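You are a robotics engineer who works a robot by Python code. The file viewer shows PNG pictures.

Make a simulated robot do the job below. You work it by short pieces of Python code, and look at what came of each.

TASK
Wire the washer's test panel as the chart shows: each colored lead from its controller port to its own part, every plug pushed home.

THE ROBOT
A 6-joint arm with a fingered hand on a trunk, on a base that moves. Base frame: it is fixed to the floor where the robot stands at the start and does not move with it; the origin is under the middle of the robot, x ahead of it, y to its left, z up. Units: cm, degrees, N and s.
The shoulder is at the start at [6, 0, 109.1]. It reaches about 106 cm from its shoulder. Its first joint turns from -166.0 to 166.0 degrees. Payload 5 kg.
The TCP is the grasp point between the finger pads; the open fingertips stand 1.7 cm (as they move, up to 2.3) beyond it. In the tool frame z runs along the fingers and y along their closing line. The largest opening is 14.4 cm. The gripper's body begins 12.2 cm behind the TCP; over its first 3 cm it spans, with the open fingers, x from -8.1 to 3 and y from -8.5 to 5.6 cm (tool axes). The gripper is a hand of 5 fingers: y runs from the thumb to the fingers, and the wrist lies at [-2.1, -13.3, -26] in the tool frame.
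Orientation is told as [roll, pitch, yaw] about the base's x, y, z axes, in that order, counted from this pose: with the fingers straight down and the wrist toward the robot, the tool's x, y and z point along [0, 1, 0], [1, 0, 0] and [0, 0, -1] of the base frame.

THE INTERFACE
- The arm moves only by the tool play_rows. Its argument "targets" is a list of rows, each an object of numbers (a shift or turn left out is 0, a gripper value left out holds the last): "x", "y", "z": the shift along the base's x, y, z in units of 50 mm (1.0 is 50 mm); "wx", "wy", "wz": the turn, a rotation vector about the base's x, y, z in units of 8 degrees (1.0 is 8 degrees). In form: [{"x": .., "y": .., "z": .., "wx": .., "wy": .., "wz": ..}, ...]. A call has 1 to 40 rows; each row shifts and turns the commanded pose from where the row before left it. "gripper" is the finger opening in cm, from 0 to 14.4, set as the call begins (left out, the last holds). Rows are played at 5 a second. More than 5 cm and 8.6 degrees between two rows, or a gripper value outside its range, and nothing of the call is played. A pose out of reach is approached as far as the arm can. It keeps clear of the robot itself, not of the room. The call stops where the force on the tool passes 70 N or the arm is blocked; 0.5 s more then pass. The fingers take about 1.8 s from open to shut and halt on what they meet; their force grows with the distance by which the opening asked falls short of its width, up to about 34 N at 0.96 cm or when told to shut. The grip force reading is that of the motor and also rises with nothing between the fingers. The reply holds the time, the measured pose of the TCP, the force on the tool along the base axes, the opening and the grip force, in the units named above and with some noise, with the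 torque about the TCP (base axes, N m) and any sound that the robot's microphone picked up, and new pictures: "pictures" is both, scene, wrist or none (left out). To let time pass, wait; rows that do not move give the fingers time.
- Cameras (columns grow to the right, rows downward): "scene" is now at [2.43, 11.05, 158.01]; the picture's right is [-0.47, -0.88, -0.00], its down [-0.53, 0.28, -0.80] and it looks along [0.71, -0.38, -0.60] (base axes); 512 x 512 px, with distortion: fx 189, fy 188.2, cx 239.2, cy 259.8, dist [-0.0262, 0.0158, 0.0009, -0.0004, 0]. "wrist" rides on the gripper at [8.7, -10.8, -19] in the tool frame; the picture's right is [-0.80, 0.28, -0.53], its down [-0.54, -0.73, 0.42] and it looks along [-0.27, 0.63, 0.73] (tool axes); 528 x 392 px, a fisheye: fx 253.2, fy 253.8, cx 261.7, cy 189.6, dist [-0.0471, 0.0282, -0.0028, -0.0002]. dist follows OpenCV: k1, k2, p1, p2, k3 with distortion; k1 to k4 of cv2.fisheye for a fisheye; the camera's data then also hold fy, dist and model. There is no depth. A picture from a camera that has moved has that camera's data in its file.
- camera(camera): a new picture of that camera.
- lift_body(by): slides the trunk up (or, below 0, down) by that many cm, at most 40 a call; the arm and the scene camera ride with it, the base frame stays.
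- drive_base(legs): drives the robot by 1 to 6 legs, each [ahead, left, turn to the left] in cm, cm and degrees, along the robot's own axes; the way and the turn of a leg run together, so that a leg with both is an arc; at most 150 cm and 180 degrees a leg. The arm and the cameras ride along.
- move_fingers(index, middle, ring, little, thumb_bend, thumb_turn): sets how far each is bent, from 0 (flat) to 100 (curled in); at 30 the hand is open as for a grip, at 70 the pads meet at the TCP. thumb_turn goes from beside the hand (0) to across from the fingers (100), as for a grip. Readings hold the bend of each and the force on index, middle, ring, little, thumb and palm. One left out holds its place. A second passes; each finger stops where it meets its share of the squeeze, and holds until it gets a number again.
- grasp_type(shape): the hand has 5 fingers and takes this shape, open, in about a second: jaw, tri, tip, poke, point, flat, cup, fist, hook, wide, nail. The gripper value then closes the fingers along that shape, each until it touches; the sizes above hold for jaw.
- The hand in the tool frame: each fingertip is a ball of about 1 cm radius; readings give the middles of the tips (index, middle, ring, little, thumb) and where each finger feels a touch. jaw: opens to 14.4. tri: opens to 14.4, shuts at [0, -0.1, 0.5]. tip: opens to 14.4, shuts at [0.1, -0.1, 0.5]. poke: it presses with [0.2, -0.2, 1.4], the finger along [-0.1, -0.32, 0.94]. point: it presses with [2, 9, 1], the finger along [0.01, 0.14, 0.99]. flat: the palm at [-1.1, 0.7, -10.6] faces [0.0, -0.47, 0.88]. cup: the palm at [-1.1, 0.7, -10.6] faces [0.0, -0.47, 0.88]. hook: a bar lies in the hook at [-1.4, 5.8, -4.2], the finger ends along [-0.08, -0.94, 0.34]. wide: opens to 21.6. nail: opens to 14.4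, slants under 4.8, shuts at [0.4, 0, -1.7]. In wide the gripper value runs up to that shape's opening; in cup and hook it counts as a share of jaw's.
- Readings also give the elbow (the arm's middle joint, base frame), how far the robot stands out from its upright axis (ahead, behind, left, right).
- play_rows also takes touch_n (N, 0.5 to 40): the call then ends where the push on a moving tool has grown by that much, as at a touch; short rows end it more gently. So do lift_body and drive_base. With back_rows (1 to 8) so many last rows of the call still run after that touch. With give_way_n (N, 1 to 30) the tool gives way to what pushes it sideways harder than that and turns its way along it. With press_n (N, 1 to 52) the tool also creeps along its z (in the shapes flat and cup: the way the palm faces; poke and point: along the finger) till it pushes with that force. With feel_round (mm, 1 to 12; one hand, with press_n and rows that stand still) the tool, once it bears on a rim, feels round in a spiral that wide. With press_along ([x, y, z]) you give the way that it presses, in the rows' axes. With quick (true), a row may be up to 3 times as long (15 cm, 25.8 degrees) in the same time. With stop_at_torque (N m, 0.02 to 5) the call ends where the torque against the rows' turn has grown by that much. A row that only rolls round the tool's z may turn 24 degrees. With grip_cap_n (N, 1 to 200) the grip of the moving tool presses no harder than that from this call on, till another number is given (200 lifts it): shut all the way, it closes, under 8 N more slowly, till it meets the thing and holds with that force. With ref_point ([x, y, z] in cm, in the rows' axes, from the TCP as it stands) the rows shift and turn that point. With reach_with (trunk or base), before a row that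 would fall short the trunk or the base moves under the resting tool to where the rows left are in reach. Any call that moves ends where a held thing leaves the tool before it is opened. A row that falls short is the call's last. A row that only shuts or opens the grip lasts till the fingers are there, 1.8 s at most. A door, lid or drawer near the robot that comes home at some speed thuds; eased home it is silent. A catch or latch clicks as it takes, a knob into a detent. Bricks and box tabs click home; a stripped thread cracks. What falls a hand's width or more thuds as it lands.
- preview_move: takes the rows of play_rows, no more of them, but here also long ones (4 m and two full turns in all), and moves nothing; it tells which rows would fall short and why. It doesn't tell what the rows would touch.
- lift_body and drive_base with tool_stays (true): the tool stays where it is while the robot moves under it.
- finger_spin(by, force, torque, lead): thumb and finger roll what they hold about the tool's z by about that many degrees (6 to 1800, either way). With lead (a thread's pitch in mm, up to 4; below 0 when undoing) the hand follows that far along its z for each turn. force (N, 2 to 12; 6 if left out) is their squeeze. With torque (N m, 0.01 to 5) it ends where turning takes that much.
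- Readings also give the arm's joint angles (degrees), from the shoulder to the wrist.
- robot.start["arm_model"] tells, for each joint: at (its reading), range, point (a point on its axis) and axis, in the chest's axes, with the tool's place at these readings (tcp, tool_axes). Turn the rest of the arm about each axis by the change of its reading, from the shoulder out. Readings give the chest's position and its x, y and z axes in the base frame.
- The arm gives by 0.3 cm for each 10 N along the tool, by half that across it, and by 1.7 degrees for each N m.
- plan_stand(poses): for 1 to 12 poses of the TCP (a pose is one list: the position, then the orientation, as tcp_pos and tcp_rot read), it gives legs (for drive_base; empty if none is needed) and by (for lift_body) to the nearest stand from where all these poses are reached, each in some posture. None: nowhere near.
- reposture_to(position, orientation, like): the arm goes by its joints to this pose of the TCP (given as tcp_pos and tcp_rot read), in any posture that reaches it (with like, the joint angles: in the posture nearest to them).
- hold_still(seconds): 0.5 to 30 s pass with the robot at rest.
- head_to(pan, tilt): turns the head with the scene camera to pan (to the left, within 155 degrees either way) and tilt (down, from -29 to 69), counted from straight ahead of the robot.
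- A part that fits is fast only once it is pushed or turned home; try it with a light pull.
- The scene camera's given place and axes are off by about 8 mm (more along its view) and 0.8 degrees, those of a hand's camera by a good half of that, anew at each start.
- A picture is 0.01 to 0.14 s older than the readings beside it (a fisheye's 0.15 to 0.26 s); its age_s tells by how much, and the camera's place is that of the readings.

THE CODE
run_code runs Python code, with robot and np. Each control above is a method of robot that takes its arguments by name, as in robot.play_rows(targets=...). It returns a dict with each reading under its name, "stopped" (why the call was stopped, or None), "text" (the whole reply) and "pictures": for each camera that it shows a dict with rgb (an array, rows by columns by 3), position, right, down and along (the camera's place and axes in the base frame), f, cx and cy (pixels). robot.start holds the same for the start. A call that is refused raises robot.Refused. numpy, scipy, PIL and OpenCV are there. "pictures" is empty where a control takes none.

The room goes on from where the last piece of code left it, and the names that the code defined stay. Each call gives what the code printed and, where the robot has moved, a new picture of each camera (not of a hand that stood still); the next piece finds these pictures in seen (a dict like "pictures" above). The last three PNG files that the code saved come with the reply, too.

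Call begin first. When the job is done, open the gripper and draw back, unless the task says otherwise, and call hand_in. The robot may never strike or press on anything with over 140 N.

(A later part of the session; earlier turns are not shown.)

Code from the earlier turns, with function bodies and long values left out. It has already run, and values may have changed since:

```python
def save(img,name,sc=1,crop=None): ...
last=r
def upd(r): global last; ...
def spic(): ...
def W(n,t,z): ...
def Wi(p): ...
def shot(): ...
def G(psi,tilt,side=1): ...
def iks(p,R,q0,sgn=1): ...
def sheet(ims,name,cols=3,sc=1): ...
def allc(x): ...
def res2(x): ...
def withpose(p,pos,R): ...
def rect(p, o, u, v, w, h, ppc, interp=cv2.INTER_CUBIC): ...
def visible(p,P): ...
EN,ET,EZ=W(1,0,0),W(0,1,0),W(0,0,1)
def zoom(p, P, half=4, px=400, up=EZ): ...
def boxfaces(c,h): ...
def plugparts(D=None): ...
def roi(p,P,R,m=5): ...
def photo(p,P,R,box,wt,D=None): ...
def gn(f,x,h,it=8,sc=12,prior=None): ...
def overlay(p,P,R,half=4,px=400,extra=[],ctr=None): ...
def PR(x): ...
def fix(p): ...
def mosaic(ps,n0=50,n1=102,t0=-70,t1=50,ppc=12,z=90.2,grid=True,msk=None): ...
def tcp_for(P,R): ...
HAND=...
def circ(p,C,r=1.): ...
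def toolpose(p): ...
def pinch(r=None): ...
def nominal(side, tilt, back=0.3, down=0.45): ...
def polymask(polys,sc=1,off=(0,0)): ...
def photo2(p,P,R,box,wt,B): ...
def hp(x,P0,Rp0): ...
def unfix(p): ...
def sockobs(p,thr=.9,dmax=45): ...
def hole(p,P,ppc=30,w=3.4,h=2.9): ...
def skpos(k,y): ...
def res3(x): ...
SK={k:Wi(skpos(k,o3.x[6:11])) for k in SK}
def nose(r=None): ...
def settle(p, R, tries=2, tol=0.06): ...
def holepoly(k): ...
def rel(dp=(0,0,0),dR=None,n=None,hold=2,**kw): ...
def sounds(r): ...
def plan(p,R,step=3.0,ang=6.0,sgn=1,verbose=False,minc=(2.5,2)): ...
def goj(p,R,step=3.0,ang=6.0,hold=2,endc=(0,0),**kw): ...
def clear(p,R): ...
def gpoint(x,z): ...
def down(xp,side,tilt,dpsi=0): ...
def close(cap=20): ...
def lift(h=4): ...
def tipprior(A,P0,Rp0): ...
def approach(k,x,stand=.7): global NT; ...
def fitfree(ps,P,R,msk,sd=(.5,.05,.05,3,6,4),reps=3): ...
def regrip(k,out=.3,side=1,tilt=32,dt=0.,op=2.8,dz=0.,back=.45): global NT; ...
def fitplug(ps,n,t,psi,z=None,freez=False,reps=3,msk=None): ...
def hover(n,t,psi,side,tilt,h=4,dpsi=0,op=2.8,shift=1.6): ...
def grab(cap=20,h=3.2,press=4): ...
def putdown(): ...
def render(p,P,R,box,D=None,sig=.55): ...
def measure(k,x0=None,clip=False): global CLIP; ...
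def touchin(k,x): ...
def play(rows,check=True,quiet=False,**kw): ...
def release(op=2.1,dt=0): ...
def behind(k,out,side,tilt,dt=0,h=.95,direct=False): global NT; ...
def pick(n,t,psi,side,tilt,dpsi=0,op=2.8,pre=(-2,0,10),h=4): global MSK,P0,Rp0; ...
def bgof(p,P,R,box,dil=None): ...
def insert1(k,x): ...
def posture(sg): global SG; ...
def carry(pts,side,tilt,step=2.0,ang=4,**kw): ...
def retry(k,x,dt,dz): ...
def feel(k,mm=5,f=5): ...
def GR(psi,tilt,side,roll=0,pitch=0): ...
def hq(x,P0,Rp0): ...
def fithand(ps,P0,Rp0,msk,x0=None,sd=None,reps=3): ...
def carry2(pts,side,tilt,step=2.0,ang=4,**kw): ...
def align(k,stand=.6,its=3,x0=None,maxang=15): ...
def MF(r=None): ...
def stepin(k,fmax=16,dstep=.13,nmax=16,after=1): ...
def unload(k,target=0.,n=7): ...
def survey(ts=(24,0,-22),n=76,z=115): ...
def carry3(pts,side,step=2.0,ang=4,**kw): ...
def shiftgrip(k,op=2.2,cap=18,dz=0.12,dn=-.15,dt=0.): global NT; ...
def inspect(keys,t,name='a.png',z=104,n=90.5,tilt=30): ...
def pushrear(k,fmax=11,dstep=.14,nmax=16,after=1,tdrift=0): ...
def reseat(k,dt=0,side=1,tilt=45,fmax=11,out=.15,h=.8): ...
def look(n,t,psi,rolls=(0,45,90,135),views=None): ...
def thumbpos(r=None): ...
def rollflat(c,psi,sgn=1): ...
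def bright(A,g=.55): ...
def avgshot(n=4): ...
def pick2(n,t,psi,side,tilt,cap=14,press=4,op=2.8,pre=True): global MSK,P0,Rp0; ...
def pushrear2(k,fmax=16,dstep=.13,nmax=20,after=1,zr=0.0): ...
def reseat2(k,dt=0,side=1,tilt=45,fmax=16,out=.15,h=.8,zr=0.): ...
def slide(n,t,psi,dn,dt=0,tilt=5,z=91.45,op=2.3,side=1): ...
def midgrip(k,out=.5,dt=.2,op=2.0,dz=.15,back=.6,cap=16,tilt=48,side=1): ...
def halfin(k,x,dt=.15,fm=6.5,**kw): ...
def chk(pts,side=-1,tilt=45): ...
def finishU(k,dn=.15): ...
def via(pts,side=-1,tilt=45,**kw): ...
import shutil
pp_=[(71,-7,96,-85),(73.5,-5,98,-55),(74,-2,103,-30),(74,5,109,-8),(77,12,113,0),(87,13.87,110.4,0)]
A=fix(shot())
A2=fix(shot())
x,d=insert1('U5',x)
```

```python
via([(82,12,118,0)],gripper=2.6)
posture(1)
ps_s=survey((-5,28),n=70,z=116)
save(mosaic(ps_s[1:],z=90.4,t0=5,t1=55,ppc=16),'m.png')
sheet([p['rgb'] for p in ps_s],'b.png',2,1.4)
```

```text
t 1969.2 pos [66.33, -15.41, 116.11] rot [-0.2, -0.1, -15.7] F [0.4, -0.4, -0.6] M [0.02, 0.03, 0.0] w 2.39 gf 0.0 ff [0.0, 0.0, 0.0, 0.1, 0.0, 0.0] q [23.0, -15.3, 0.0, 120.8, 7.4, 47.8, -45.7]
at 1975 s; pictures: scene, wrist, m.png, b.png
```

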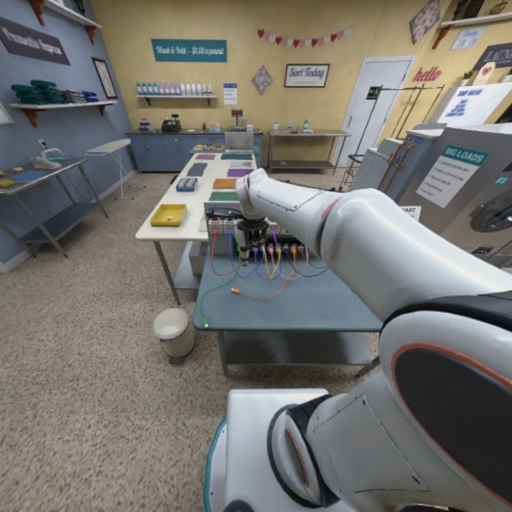

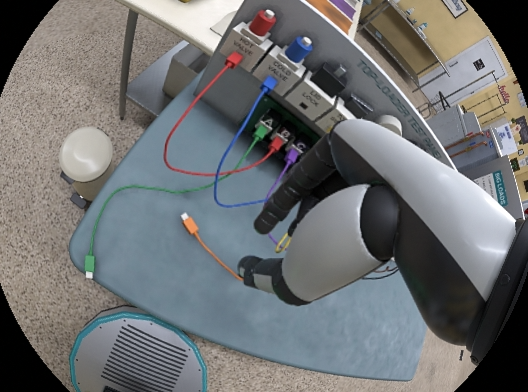

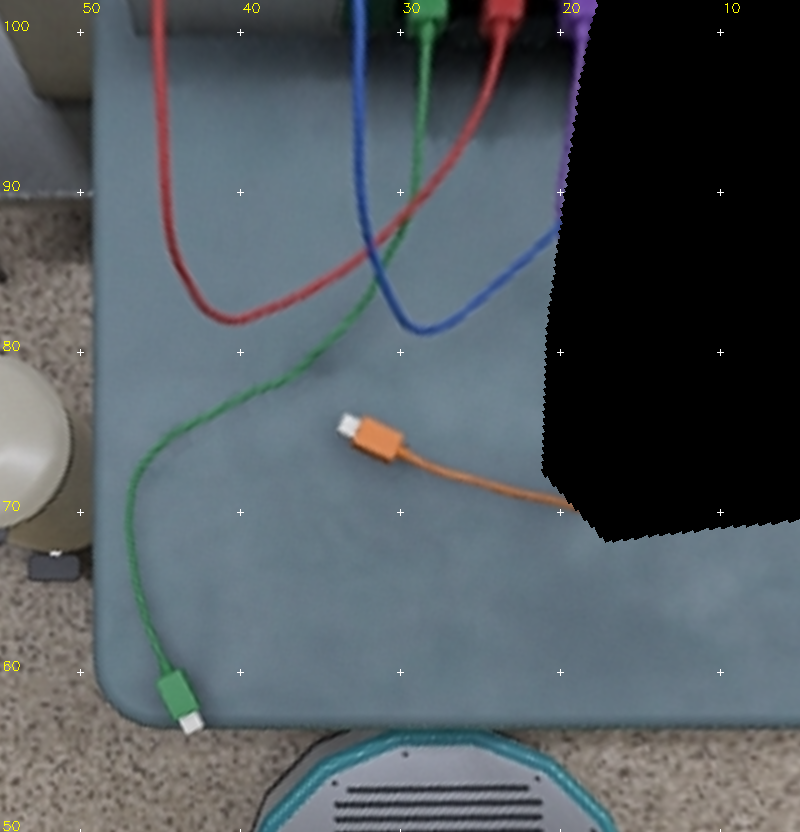

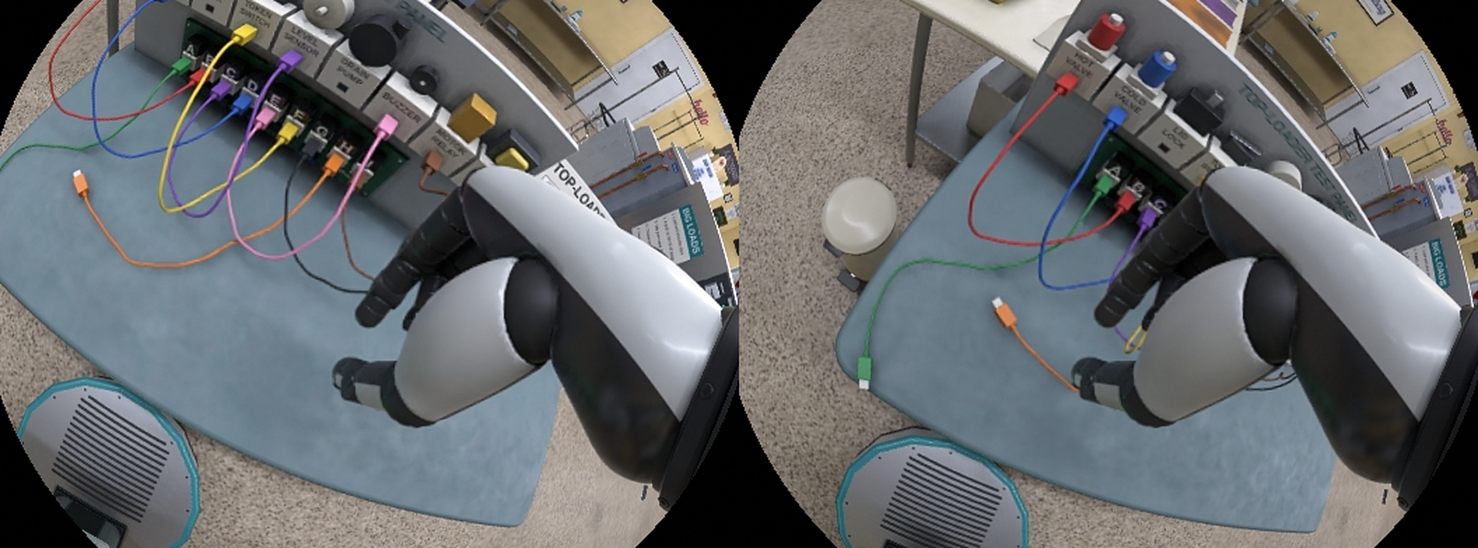

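```python
def chk3(pts,side=1):
    for (n,t,z,psi,tl) in pts:
        R=G(psi,tl,side);p=tcp_for(W(n,t,z),R);q=iks(p,R,last['joint angles'],side);print(n,t,z,psi,tl,None if q is None else q.round(),np.round(clear(p,R),1))
chk3([(72.5,31.4,101.3,63,42),(74.5,31.4,95.3,63,42),(74.5,31.4,91.2,63,42)])
print()
chk3([(72.5,31.4,101.3,63,35),(74.5,31.4,91.2,63,35)])
print()
chk3([(72,28,96,55,35),(70,22,97,45,30),(68,15,98,35,25),(70,9,100,20,25),(73,7,106,5,28),(78,6.9,112,0,35),(87,6.9,110.4,0,42),(95,6.9,110,0,42),(95,6.9,109.5,0,48)])
```

```text
72.5 31.4 101.3 63 42 None [11.3 20.7]
74.5 31.4 95.3 63 42 None [ 5.3 18.7]
74.5 31.4 91.2 63 42 None [ 1.2 18.7]

72.5 31.4 101.3 63 35 [ -14.   -4.    0.  142. -158.    9. -155.] [11.3 20.2]
74.5 31.4 91.2 63 35 None [ 1.2 18.2]

72 28 96 55 35 [ -13.    2.    0.  146. -157.   22. -156.] [ 6.  21.4]
70 22 97 45 30 None [ 7.  23.8]
68 15 98 35 25 None [ 8.  26.1]
70 9 100 20 25 [ -4.  -7.   0. 143. -81.  36. 134.] [10.  25.6]
73 7 106 5 28 [ -7.  -5.   0. 132. -74.  53. 129.] [16.  23.5]
78 6.9 112 0 35 [ -8.  -3.   0. 123. -76.  58. 132.] [22.  18.7]
87 6.9 110.4 0 42 [ -6.  10.   0. 114. -84.  52. 147.] [20.4  9.7]
95 6.9 110 0 42 [ -5.  21.   0.  99. -81.  53. 141.] [20.   1.7]
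95 6.9 109.5 0 48 [ -6.  21.   0. 104. -91.  50. 157.] [18.6  1.7]
at 1975 s; pictures: none, as the robot has not moved
```

```python
def chk4(pts,side=1):
    for (n,t,z,psi,tl) in pts:
        R=G(psi,tl,side);p=tcp_for(W(n,t,z),R)
        print(n,t,z,psi,tl,[None if q is None else q.round().astype(int).tolist() for q in (iks(p,R,last['joint angles'],-1),iks(p,R,last['joint angles'],1))],np.round(clear(p,R),1))
chk4([(72.5,31.4,101.3,63,42),(74.5,31.4,95.3,63,42),(74.5,31.4,91.2,63,42),(72,28,96,55,42),(70,22,97,45,42),(68,15,98,35,42),(70,9,100,20,42),(73,7,106,5,42),(78,6.9,112,0,42),(87,6.9,110.4,0,42),(95,6.9,110,0,42),(95,6.9,109.5,0,48)])
print();chk4([(74.5,31.4,95.3,75,42),(74.5,31.4,91.2,75,42),(74.5,31.4,91.2,63,15),(74.5,31.4,91.2,63,5),(70,28,91.2,100,42),(70,28,91.2,100,5),(68,28,101.2,100,42)])
print();chk4([(58.7,43.8,91.2,205,42),(58.7,43.8,95.3,205,42),(56.7,43.8,101.3,205,42),(62,42,96,180,42),(66,42,98,140,42),(72,40,102,100,40),(76,36,108,55,25),(80,30,113,10,30),(87,27.9,110.4,0,42),(95,27.9,109.5,0,48)])
print(last['trunk travel left (down, up)'] if 'trunk travel left (down, up)' in last else last['text'])
```

```text
72.5 31.4 101.3 63 42 [[-10, -3, 0, 145, -5, -19, 68], None] [11.3 20.7]
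74.5 31.4 95.3 63 42 [[-10, 10, 0, 143, 1, -31, 68], None] [ 5.3 18.7]
74.5 31.4 91.2 63 42 [[-10, 18, 0, 142, 4, -39, 69], None] [ 1.2 18.7]
72 28 96 55 42 [None, None] [ 6.  22.1]
70 22 97 45 42 [None, None] [ 7. 25.]
68 15 98 35 42 [None, None] [ 8.  27.3]
70 9 100 20 42 [None, None] [10.  25.9]
73 7 106 5 42 [[-7, -9, 0, 143, 110, -46, 5], [-7, -9, 0, 143, -94, 46, 161]] [16.  23.5]
78 6.9 112 0 42 [[-8, -5, 0, 129, 125, -54, -5], [-8, -5, 0, 129, -84, 54, 146]] [22.  18.7]
87 6.9 110.4 0 42 [[-6, 10, 0, 114, 124, -52, -6], [-6, 10, 0, 114, -84, 52, 147]] [20.4  9.7]
95 6.9 110 0 42 [[-5, 21, 0, 99, 127, -53, -11], [-5, 21, 0, 99, -81, 53, 141]] [20.   1.7]
95 6.9 109.5 0 48 [[-6, 21, 0, 104, 115, -50, 3], [-6, 21, 0, 104, -91, 50, 157]] [18.6  1.7]

74.5 31.4 95.3 75 42 [[-2, 13, 0, 139, -32, -34, 88], [-2, 13, 0, 139, 130, 34, -110]] [ 5.3 17.5]
74.5 31.4 91.2 75 42 [[-2, 20, 0, 138, -24, -40, 82], [-2, 20, 0, 138, 135, 40, -119]] [ 1.2 17.5]
74.5 31.4 91.2 63 15 [[-22, 14, 0, 130, 96, -22, -36], [-22, 14, 0, 130, -95, 22, 133]] [ 1.2 16.6]
74.5 31.4 91.2 63 5 [[-26, 17, 0, 124, 121, -33, -58], [-26, 17, 0, 124, -76, 33, 105]] [ 1.2 15.8]
70 28 91.2 100 42 [[12, 24, 0, 131, -69, -54, 102], [12, 24, 0, 131, 82, 54, -106]] [ 1.2 18.7]
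70 28 91.2 100 5 [[-10, 9, 0, 136, -63, -4, 69], [-10, 9, 0, 136, 115, 4, -113]] [ 1.2 19.5]
68 28 101.2 100 42 [[13, 7, 0, 134, -83, -54, 122], [13, 7, 0, 134, 68, 54, -87]] [11.2 20.7]

58.7 43.8 91.2 205 42 [[-22, 53, 0, 76, -106, -114, 128], [-22, 53, 0, 76, -2, 114, -127]] [ 1.2 12.6]
58.7 43.8 95.3 205 42 [[-22, 49, 0, 76, -104, -118, 133], [-22, 49, 0, 76, -4, 118, -127]] [ 5.3 11.1]
56.7 43.8 101.3 205 42 [[-23, 41, 0, 81, -101, -122, 137], [-23, 41, 0, 81, -5, 122, -127]] [11.3 13.1]
62 42 96 180 42 [[-13, 43, 0, 87, -102, -102, 131], [-13, 43, 0, 87, 14, 102, -113]] [ 6. 11.]
66 42 98 140 42 [[-5, 27, 0, 110, -94, -72, 127], [-5, 27, 0, 110, 46, 72, -94]] [ 8.  20.4]
72 40 102 100 40 [[-6, 10, 0, 128, -79, -38, 123], [-6, 10, 0, 128, 81, 38, -76]] [12.  16.7]
76 36 108 55 25 [[-27, -1, 0, 123, 138, -34, -61], [-27, -1, 0, 123, -60, 34, 102]] [18.  16.4]
80 30 113 10 30 [[-32, 9, 0, 105, 151, -78, -13], [-32, 9, 0, 105, -73, 78, 124]] [23.  16.3]
87 27.9 110.4 0 42 [[-30, 20, 0, 101, 140, -76, 8], [-30, 20, 0, 101, -83, 76, 145]] [20.4  9.7]
95 27.9 109.5 0 48 [[-27, 30, 0, 90, 133, -72, 11], [-27, 30, 0, 90, -87, 72, 151]] [18.6  1.7]
[-55.0, 4.0]
at 1975 s; pictures: none, as the robot has not moved
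```

```python
po=[(72.5,29,95,60,30),(69,22,96,50,18),(68,14,98,35,15),(69,8,101,20,18),(73,6,107,5,28),(78,6.9,112,0,38),(87,6.9,110.4,0,42)]
chk4(po)
posture(-1)
R=G(0,35,1);goj(tcp_for(W(74,10,117),R),R,quiet=False,gripper=2.6)
R=G(40,30,1);goj(tcp_for(W(72,27,107),R),R,quiet=False)
R=G(63,42,1);goj(tcp_for(W(72.8,31.4,100),R),R,quiet=False)
A,xp=hover(74.5,31.4,63,1,42,op=2.6);save(overlay(A,*PR(xp),4,450),'a.png')
```

```text
72.5 29 95 60 30 [[-14, 5, 0, 142, 38, -17, 24], [-14, 5, 0, 142, -151, 17, -165]] [ 5. 20.]
69 22 96 50 18 [[-15, -3, 0, 143, 107, -25, -40], [-15, -3, 0, 143, -86, 25, 128]] [ 6. 23.]
68 14 98 35 15 [[-9, -6, 0, 142, 125, -35, -47], [-9, -6, 0, 142, -73, 35, 114]] [ 8.  24.7]
69 8 101 20 18 [[-4, -7, 0, 139, 132, -43, -43], [-4, -7, 0, 139, -70, 43, 115]] [11.  25.4]
73 6 107 5 28 [[-5, -7, 0, 132, 135, -53, -26], [-5, -7, 0, 132, -73, 53, 126]] [17.  23.5]
78 6.9 112 0 38 [[-8, -4, 0, 126, 131, -56, -12], [-8, -4, 0, 126, -79, 56, 138]] [22.  18.7]
87 6.9 110.4 0 42 [[-6, 10, 0, 114, 124, -52, -6], [-6, 10, 0, 114, -84, 52, 147]] [20.4  9.7]
t 1982.3 pos [66.31, -15.36, 115.96] rot [-35.0, 0.1, -15.7] F [-0.3, 0.5, 1.1] M [0.0, 0.0, 0.0] w 2.39 gf 0.0 ff [0.1, 0.0, 0.0, 0.0, 0.0, 0.0] q [-2.6, -18.2, 0.0, 128.2, 142.6, -47.0, -145.5] 
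t 1986.6 pos [73.69, -10.17, 117.37] rot [35.2, -0.3, -105.8] F [-0.4, -0.1, -0.3] M [-0.01, -0.01, 0.03] w 2.39 gf 0.0 ff [0.0, 0.0, 0.0, 0.1, 0.0, 0.1] q [-14.0, -11.6, 0.0, 124.2, 143.9, -69.4, -17.1] 
t 1988.7 pos [76.31, 6.66, 107.34] rot [29.7, 0.1, -65.5] F [0.14, 0.55, -0.21] M [0.01, 0.0, 0.02] w 2.39 gf 0.1 ff [0.1, 0.0, 0.0, 0.0, 0.0, 0.1] q [-23.5, -11.2, 0.0, 136.7, 127.5, -37.4, -37.8] 
lin 0 0 17 clear [ 9.97 20.38] q1 [-10.   0.   0. 145.  -3. -21.  68.]
t 1992.8 pos [78.47, 10.17, 100.3] rot [42.2, 0.1, -42.6] F [0.11, 0.18, -0.19] M [-0.01, 0.0, 0.01] w 2.39 gf 0.1 ff [0.0, 0.1, 0.0, 0.1, 0.0, 0.0] q [-10.1, -0.2, 0.0, 144.9, -4.2, -21.4, 68.8] 
plug [74.39 31.65 90.62 64.91] 5.6 q [-11.4, 8.1, 0.0, 145.3, 4.1, -31.1, 65.9]
at 1994 s; pictures: scene, wrist, a.png
```

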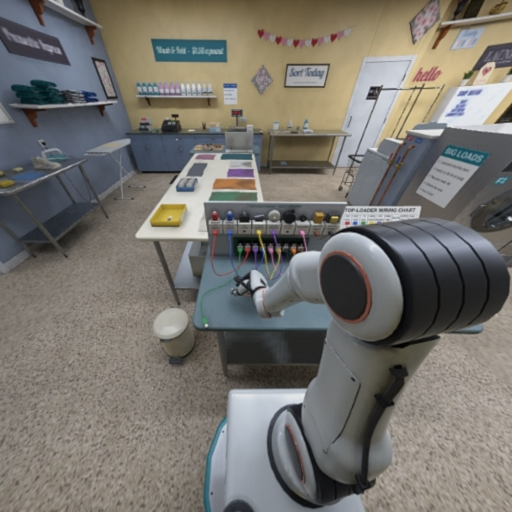

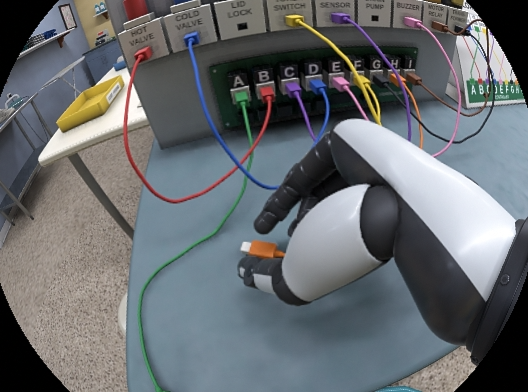

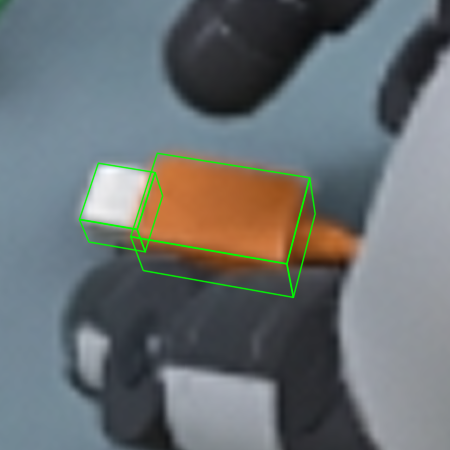

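```python
x=pick2(74.4,31.6,64.5,1,42,cap=18,op=2.6,pre=False)
shutil.copy('a.png','b.png')
carry3(po[:4],1)
A=fix(shot());save(A['rgb'],'c.png',1.6)
save(spic()['rgb'],'s.png',5,crop=(185,190,425,340))
```

```text
plug [74.5  31.44 90.62 65.1 ] 4.3 q [-10.6, 8.9, 0.0, 144.8, 0.2, -32.2, 68.8]
down [74.39 31.19 91.49] want [74.38 31.17 91.2 ] F [0.02 0.29 0.45] [0.03, 0.0, -0.01] [0.0, 0.0, 0.0, 0.0, 0.6, 0.0] [0.13, 2.28, 0.54] [0.02, -2.52, 0.39]
closed [74.39 31.   91.26] 1.54 [16.4, 0.0, 0.0, 0.0, 19.1, 0.0] [[0.2, 0.79, 0.52], None, None, None, [0.15, -1.11, 0.61]] [-0.26  0.23  3.55]
lifted [74.43 31.   94.58] 1.4 [7.2, 0.1, 0.1, 0.0, 7.2, 0.0] [[0.03, 0.73, 0.63], None, None, None, [0.12, -0.94, 0.57]] [0.1, 1.43, 0.54] [0.11, -1.95, 0.38] None
inhand [ 0.11  0.13 -0.1  -1.68  3.2   0.51] 4.5
carry [72.53 29.18 94.89] 1.53 16.1 [ 0.18  0.47 -0.6 ] [-14.4, 4.6, 0.0, 142.4, 38.1, -18.0, 24.3]
carry [69.22 22.1  96.12] 1.53 11.6 [-0.05  0.19 -0.2 ] [-15.1, -2.8, 0.0, 142.8, 108.5, -25.5, -41.4]
carry [67.69 13.77 98.  ] 1.63 8.5 [ 0.12 -0.07  0.1 ] [-8.8, -6.7, 0.0, 142.6, 124.7, -35.1, -47.7]
carry [ 68.95   7.88 100.89] 1.25 6.4 [-0.37  0.21 -1.2 ] [-3.6, -7.0, 0.0, 138.3, 132.6, -42.7, -43.6]
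at 2012 s; pictures: scene, wrist, b.png, c.png, s.png
```

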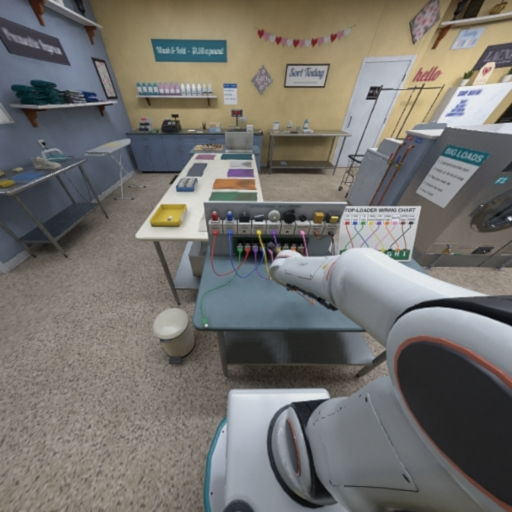

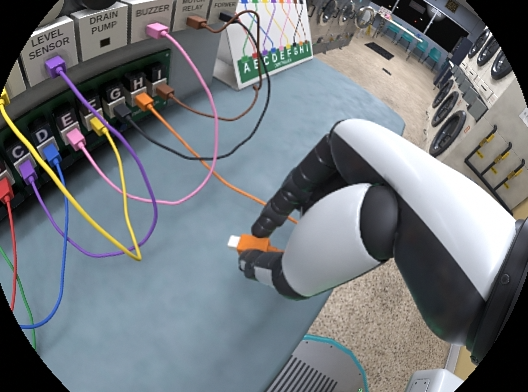

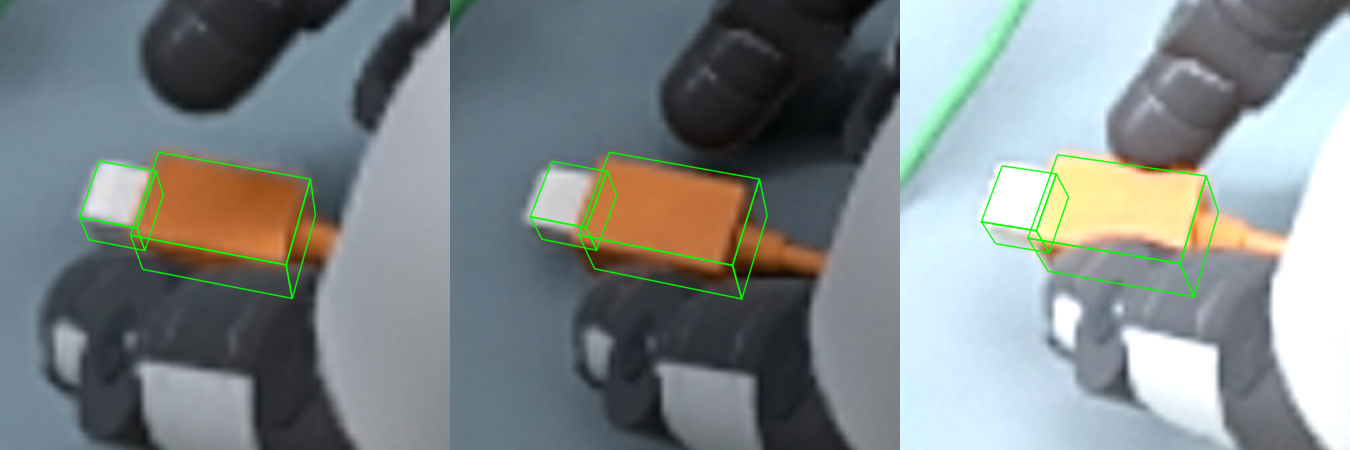

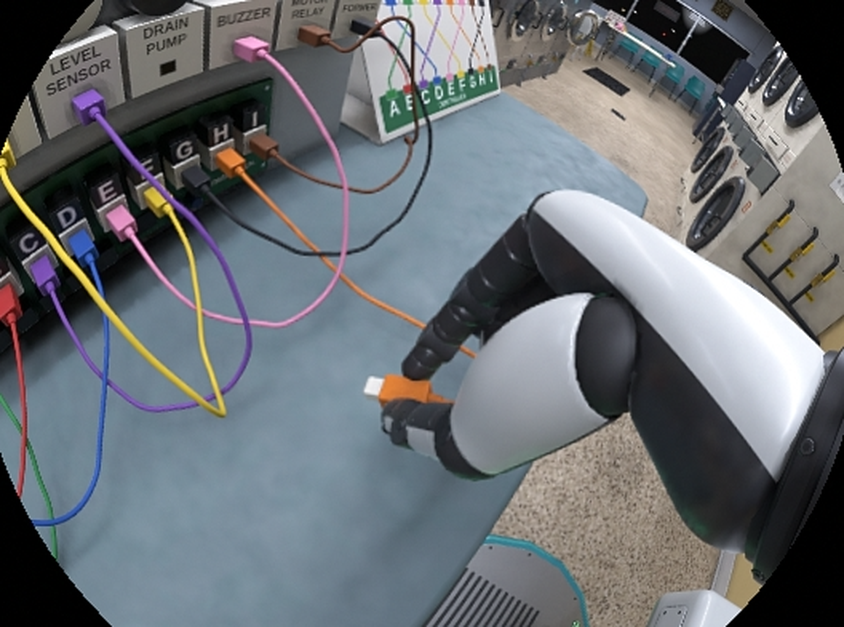

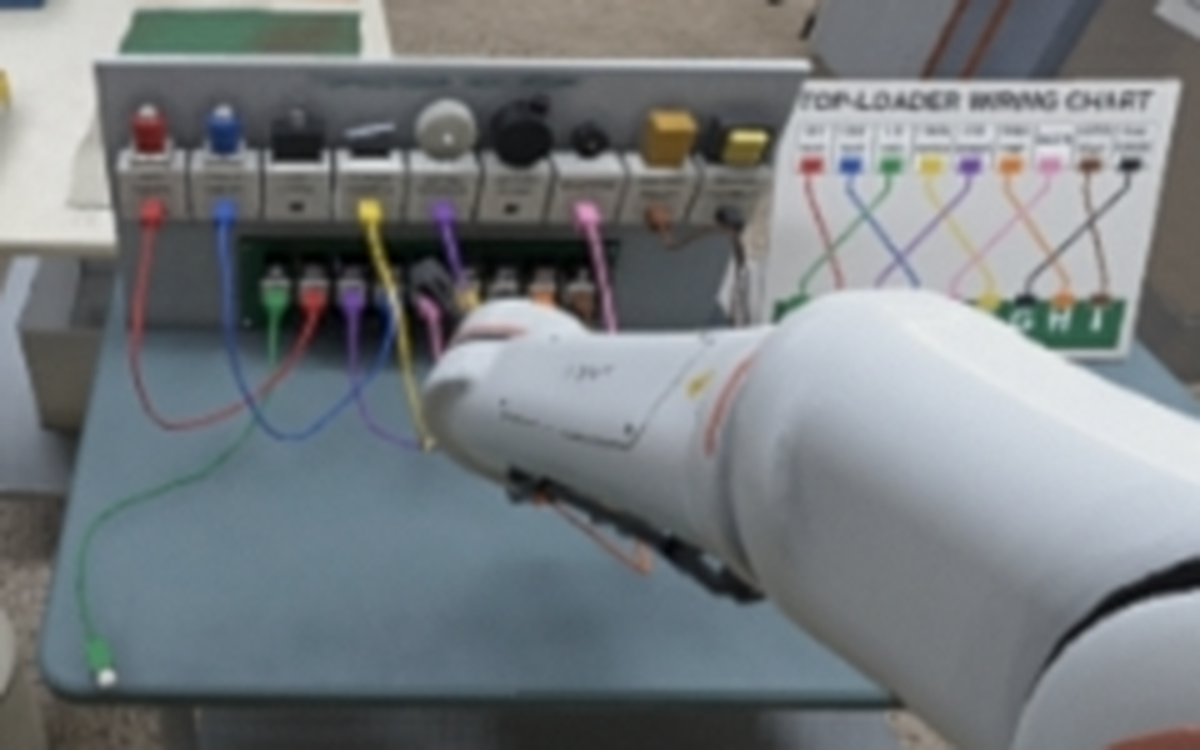

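```python
carry3(po[4:],1)
A=fix(shot());save(A['rgb'],'c.png',1.6)
x,d=insert1('U6',x);print(last['fingertips'][0],last['fingertips'][4],last['finger forces'])
```

```text
carry [ 73.02   6.06 107.06] 1.29 10.0 [ 0.48  1.27 -0.4 ] [-5.1, -6.9, 0.0, 131.7, 135.3, -52.8, -25.6]
carry [ 78.15   6.86 112.01] 1.52 6.9 [-0.11 -0.34  0.5 ] [-8.1, -4.0, 0.0, 125.5, 131.6, -56.9, -12.1]
carry [ 87.06   6.92 110.37] 1.44 15.5 [-0.45  0.5  -0.2 ] [-6.6, 9.6, 0.0, 114.2, 124.2, -52.8, -6.0]
clear at home [20.1  1.8]
inhand [ 0.22  0.07 -0.05 -0.39  0.05 -0.82] 6.2 nose [-1.54 -0.06  0.07] ang [-1.87 -0.11 -0.22]
inhand [ 0.22  0.07 -0.05  0.08  0.25 -0.74] 6.1 nose [-0.7   0.05 -0.03] ang [-1.35 -0.03 -0.22]
touch: kin [0.48 0.01 0.  ] vis [ 0.18  0.08 -0.12] [-1.41  3.47  0.17] inhand [ 0.13  0.03 -0.07  0.07  3.57 -0.33] 5.1 F [-1.07 -1.4  -0.2 ] M [-0.    0.04 -0.02]
[0.15, 1.55, 0.5] [0.11, -1.81, 0.41] [7.8, 0.0, 0.0, 0.0, 6.8, 0.0]
at 2024 s; pictures: scene, wrist, c.png, a.png
```

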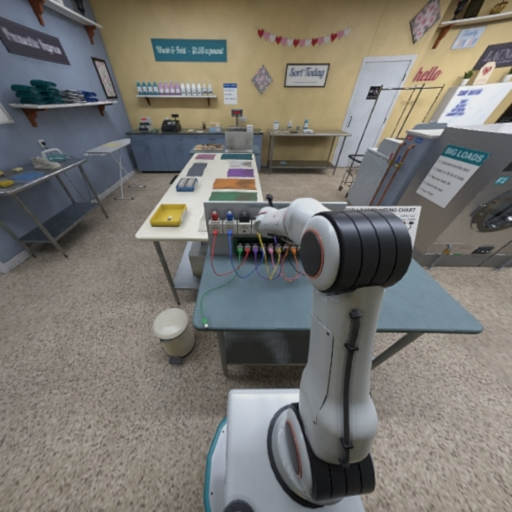

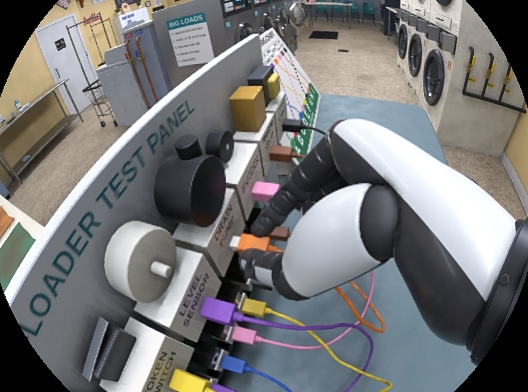

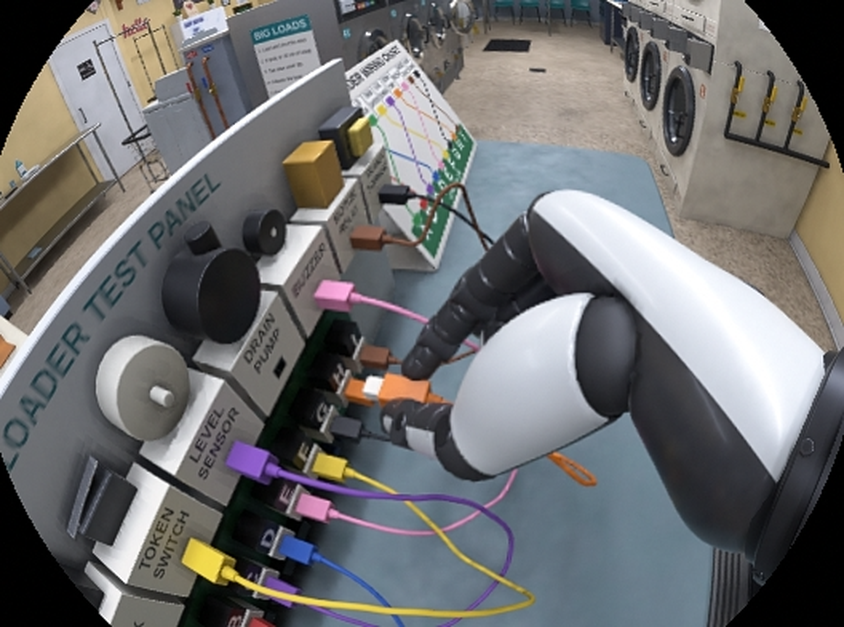

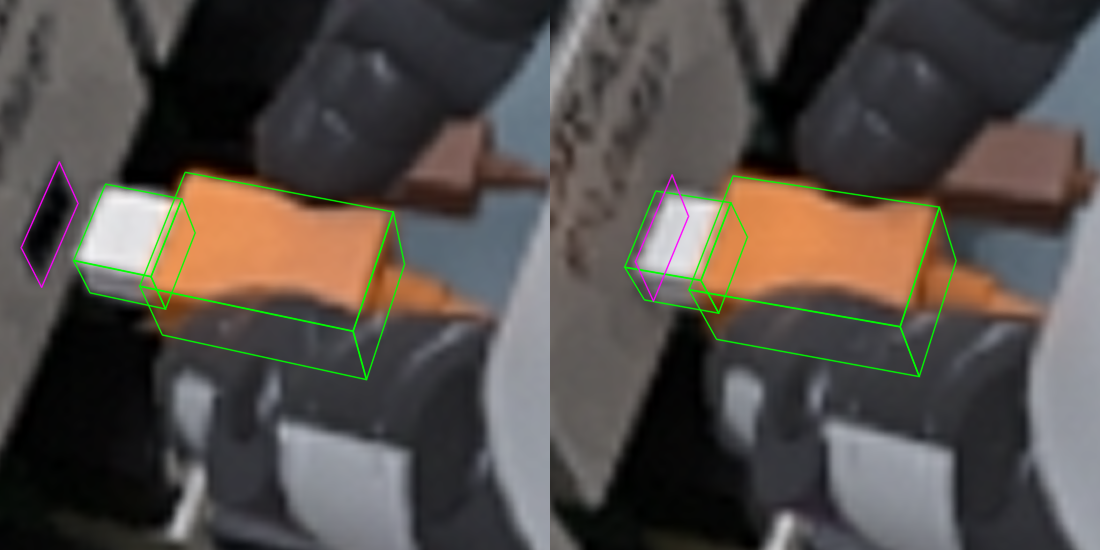

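```python
sn=stepin('U6',6.8,dstep=.12,nmax=9)
A,x,e,P,Rp,d,ang=measure('U6',x,True);print(x,e,d,ang);save(overlay(A,P,Rp,4,550,extra=[holepoly('U6')]),'a.png');print(last['finger forces'],last.get('touch'))
```

```text
0.49:(-3,-0,0|-0.0) 0.49:(-4,-0,0|-0.2) 0.56:(-4,-1,-0|-0.2) 0.66:(-5,0,-0|-0.2) 0.73:(-7,1,1|-0.2) 0.77:(-8,0,1|-0.2)
snap False tips [0.25, 1.53, 0.52] [0.08, -1.77, 0.35] M [0.02 0.06 0.03] w 1.56 16.8
[ 0.07  0.01 -0.15 -0.11  4.59  2.46] 5.112019079950993 [ 0.54 -0.07 -0.2 ] [-1.6   4.59  3.03]
[16.8, 0.0, 0.0, 0.0, 17.5, 0.0] [[0.27, 0.79, 0.54], None, None, None, [0.1, -0.99, 0.41]]
at 2029 s; pictures: scene, wrist, a.png
```

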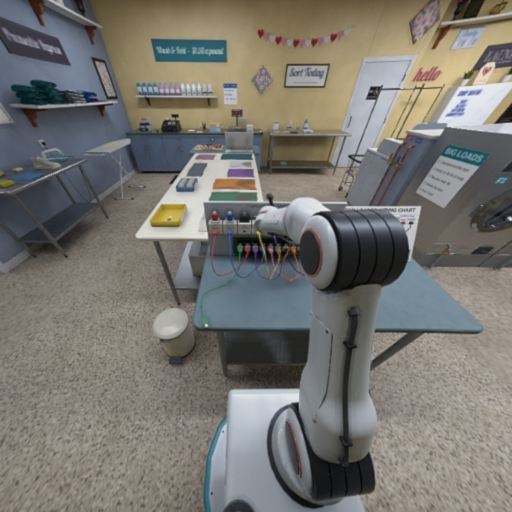

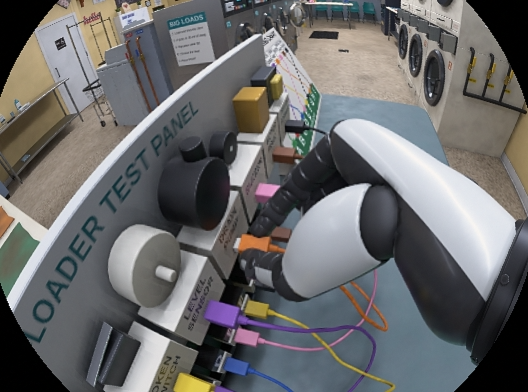

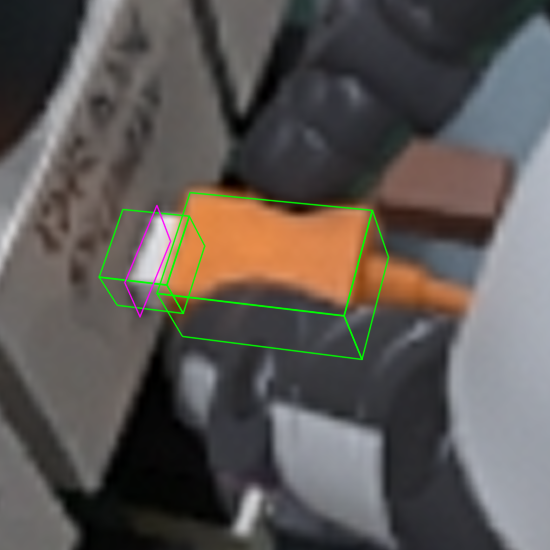

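```python
unload('U6',-1.0)
r=upd(robot.play_rows(targets=[{}]*4,gripper=2.3));print('open',r['width'],r['finger forces'],MF())
rel(W(-.3,0,1.6))
ims=midgrip('U6',out=.5,dt=0.,op=2.3,dz=.15,back=.55);sheet(ims,'a.png',2)
assert last['finger forces'][0]>4 and last['fingertips'][0][1]-last['fingertips'][4][1]>3.1
sn=stepin('U6',16.5,dstep=.12)
A=fix(shot());ims.append(overlay(A,W(*SK['U6'])-EN*1.4,None,4,450));sheet(ims,'a.png',3)
if sn:
    unload('U6',.5);release(2.3)
    A=inspect(['U5','U6','U7'],6.5,name='b.png',z=115.5,n=90)
```

```text
unload [ 0.59 -0.02  0.02] [-0.57  1.26  0.41] []
open 1.98 [0.0, 0.1, 0.0, 0.0, 0.1, 0.0] [-0.28  0.24  0.18]
around [0.15 0.14 0.01] [0.1, 0.1, 0.0, 0.0, 0.0, 0.0] [-0.35  0.52  0.8 ]
closed [-2.45  0.14  0.16] 1.13 [16.9, 0.1, 0.0, 0.0, 15.2, 0.0] [0.21, 1.68, 0.55] [0.04, -1.89, 0.45] [ 0.18 -1.1   0.03] [[0.24, 0.93, 0.66], None, None, None, [0.03, -0.87, 0.39]]
['heard: snap']
0.80:(-2,-1,0|-0.2) 0.82:(-6,0,-0|-0.2) 0.93:(-7,0,-0|-0.3) 0.95:(-8,-0,-0|-0.3) 1.04:(-10,1,-0|-0.2) 1.26:(-10,0,0|-0.2) 1.38:(-9,-0,-0|-0.2)heard: snap 1.44:(-11,1,0|-0.1)
snap True tips [0.15, 1.65, 0.62] [0.02, -1.83, 0.41] M [-0.02  0.05  0.04] w 1.01 15.3
unload [1.34 0.04 0.11] [-0.49  0.56  0.25] []
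open 2.31 [0.0, 0.0, 0.0, 0.0, 0.1, 0.0] [ 0.23  0.15 -0.29]
released [ 91.6    6.86 114.63] 2.3 [-0.43 -0.06  0.13]
at 2059 s; pictures: scene, wrist, a.png, b.png
```

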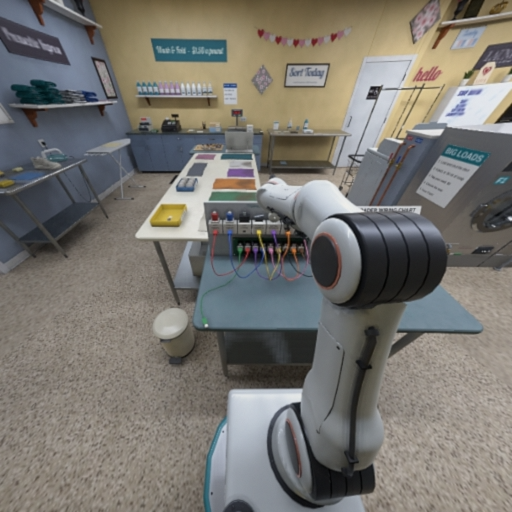

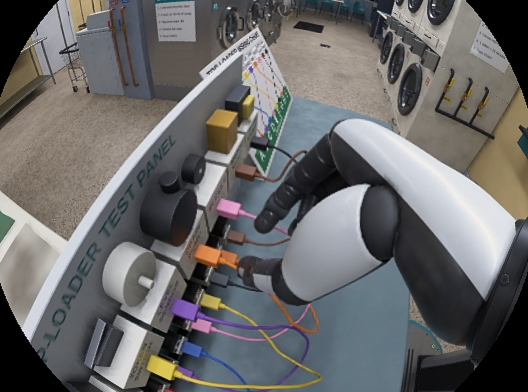

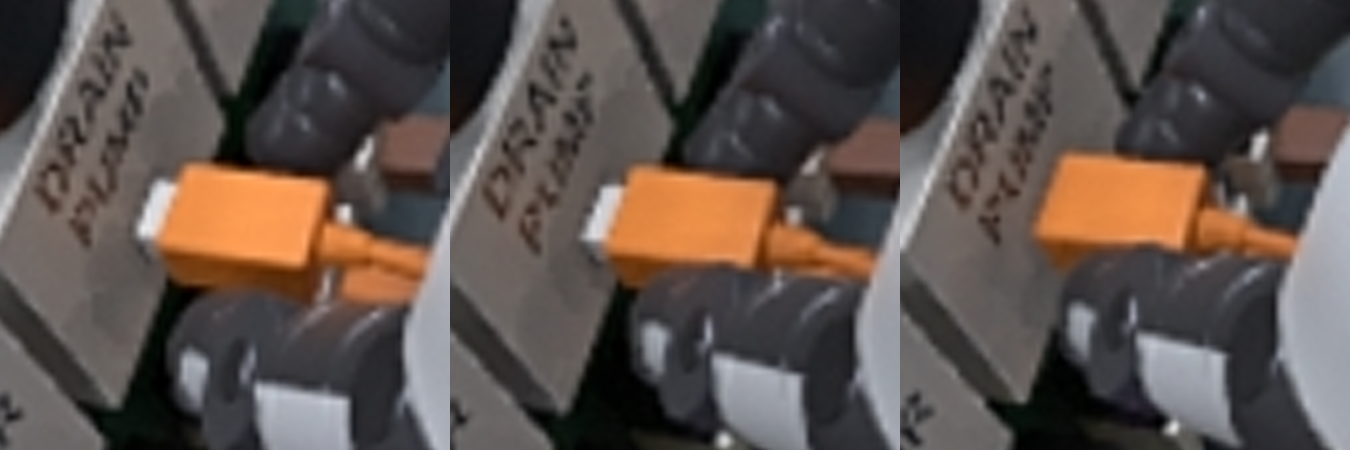

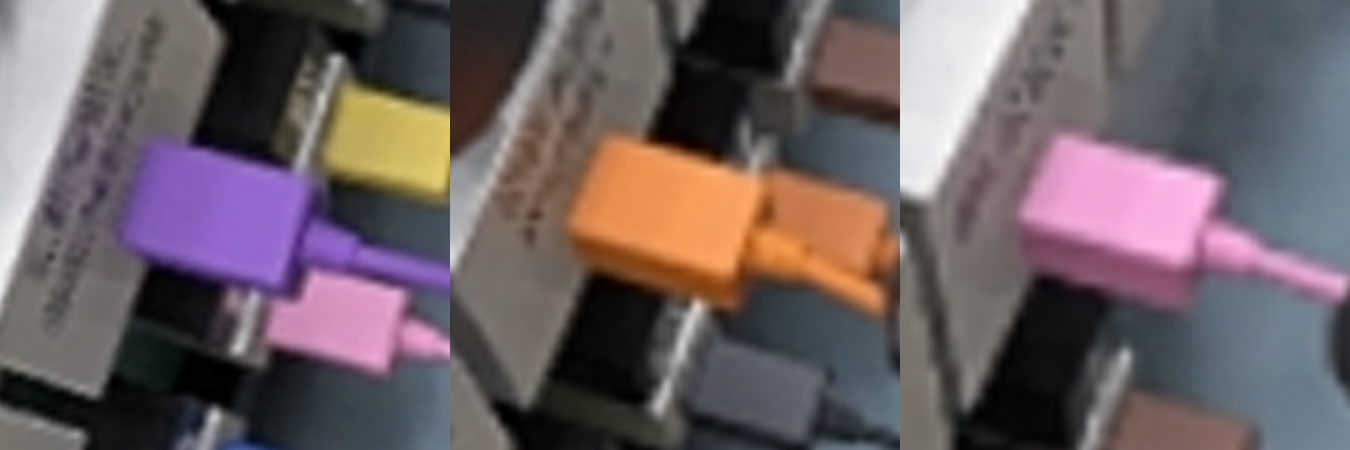

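```python
R=G(0,35,1);goj(tcp_for(W(75,8,118),R),R,quiet=True,gripper=2.6)
posture(1)
pg=[(60,43,96,200,34),(62,42,97,170,34),(65,41,98,135,34),(68,39,101,100,32),(73,35,108,55,20),(78,29,113,10,26),(87,27.87,110.4,0,34),(95,27.87,110,0,34)]
chk4([(58.7,43.8,91.2,204,34),(58.7,43.8,101,204,34)]+pg)
def handpts(p,R): return Wi(HAND@R.T+p)
for tl in (30,34,38,42):
    R=G(204,tl,1);H_=handpts(tcp_for(W(58.7,43.8,91.2),R),R);m=H_[:,2]<110
    print(tl,'max n below z110',H_[m,0].max().round(1),'wrist',Wi(tcp_for(W(58.7,43.8,91.2),R)+R@np.array([-2.1,-13.3,-26])).round(1),'clear at U3',np.round(clear(tcp_for(W(94.6,27.87,110),G(0,tl,1)),G(0,tl,1)),1))
```

```text
t 2071.1 pos [66.33, -15.49, 115.95] rot [0.1, 0.0, -15.8] F [-0.2, -0.5, 0.5] M [0.01, 0.0, 0.01] w 2.55 gf 0.0 ff [0.0, 0.0, 0.0, 0.1, 0.1, 0.0] q [23.1, -15.1, 0.0, 120.6, 7.4, 48.1, -45.7] 
58.7 43.8 91.2 204 34 [[-22, 47, 0, 84, -111, -103, 118], [-22, 47, 0, 84, 5, 103, -126]] [ 1.2 13.1]
58.7 43.8 101 204 34 [[-22, 38, 0, 83, -106, -113, 129], [-22, 38, 0, 83, -1, 113, -126]] [11.  13.1]
60 43 96 200 34 [[-20, 42, 0, 84, -109, -106, 123], [-20, 42, 0, 84, 4, 106, -124]] [ 6.  12.1]
62 42 97 170 34 [[-12, 32, 0, 100, -105, -86, 123], [-12, 32, 0, 100, 25, 86, -107]] [ 7.  15.8]
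65 41 98 135 34 [[-7, 19, 0, 119, -96, -60, 121], [-7, 19, 0, 119, 52, 60, -91]] [ 8.  22.4]
68 39 101 100 32 [[-10, 2, 0, 134, -86, -28, 122], [-10, 2, 0, 134, 80, 28, -72]] [11.  20.8]
73 35 108 55 20 [[-29, -4, 0, 124, 143, -41, -63], [-29, -4, 0, 124, -59, 41, 95]] [18.  18.9]
78 29 113 10 26 [[-32, 8, 0, 106, 155, -81, -16], [-32, 8, 0, 106, -71, 81, 118]] [23.  18.3]
87 27.87 110.4 0 34 [[-28, 22, 0, 94, 150, -80, -3], [-28, 22, 0, 94, -76, 80, 131]] [20.4  9.7]
95 27.87 110 0 34 [[-25, 33, 0, 77, 151, -81, -9], [-25, 33, 0, 77, -75, 81, 124]] [20.   1.7]
30 max n below z110 74.7 wrist [ 77.9  37.9 113. ] clear at U3 [20.   2.1]
34 max n below z110 83.6 wrist [ 79.2  38.5 111.9] clear at U3 [20.   2.1]
38 max n below z110 84.6 wrist [ 80.5  39.1 110.7] clear at U3 [20.   2.1]
42 max n below z110 85.6 wrist [ 81.7  39.6 109.4] clear at U3 [20.   2.1]
at 2071 s; pictures: scene, wrist
```

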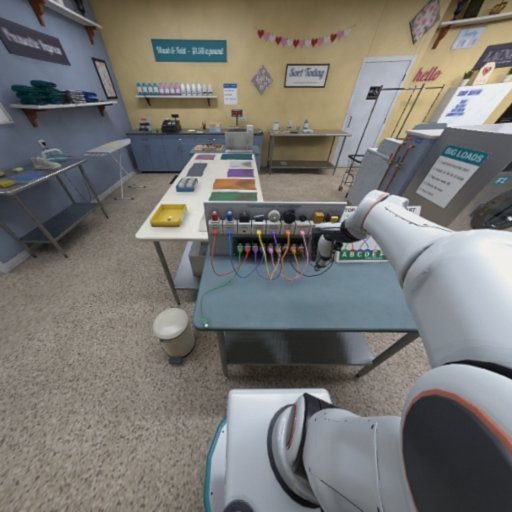

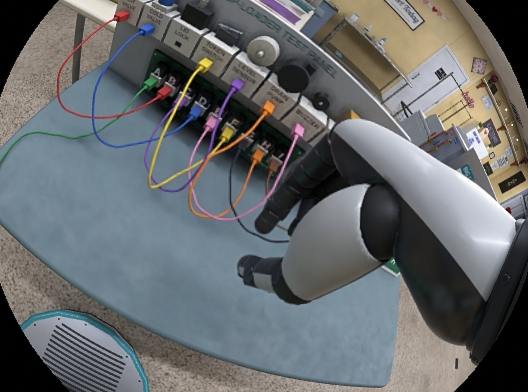

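```python
for n,t,z,psi,tl in [(66,30,114,100,15),(61,42,108,160,22),(58.7,43.8,101,204,30)]:
    R=G(psi,tl,1);goj(tcp_for(W(n,t,z),R),R,quiet=True,hold=0,gripper=2.6);print(last['joint angles'],Wi(last['contact_force']))
A,xp=hover(58.7,43.8,204,1,32,op=2.6);save(overlay(A,*PR(xp),5,550),'a.png')
save(spic()['rgb'],'s.png',4,crop=(150,180,400,360))
```

```text
[-7.7, -17.8, 0.0, 127.2, 11.6, 40.8, -21.3] [-0.04  0.51  0.6 ]
[-13.2, 9.2, 0.0, 110.2, 27.1, 75.5, -93.2] [ 0.55  0.26 -0.6 ]
[-22.1, 34.3, 0.0, 87.2, 2.0, 108.3, -126.2] [ 0.01 -0.41  0.7 ]
plug [ 58.69  43.77  90.62 206.3 ] 4.8 q [-20.5, 41.5, 0.0, 85.1, 1.9, 106.5, -128.6]
at 2081 s; pictures: scene, wrist, a.png, s.png
```

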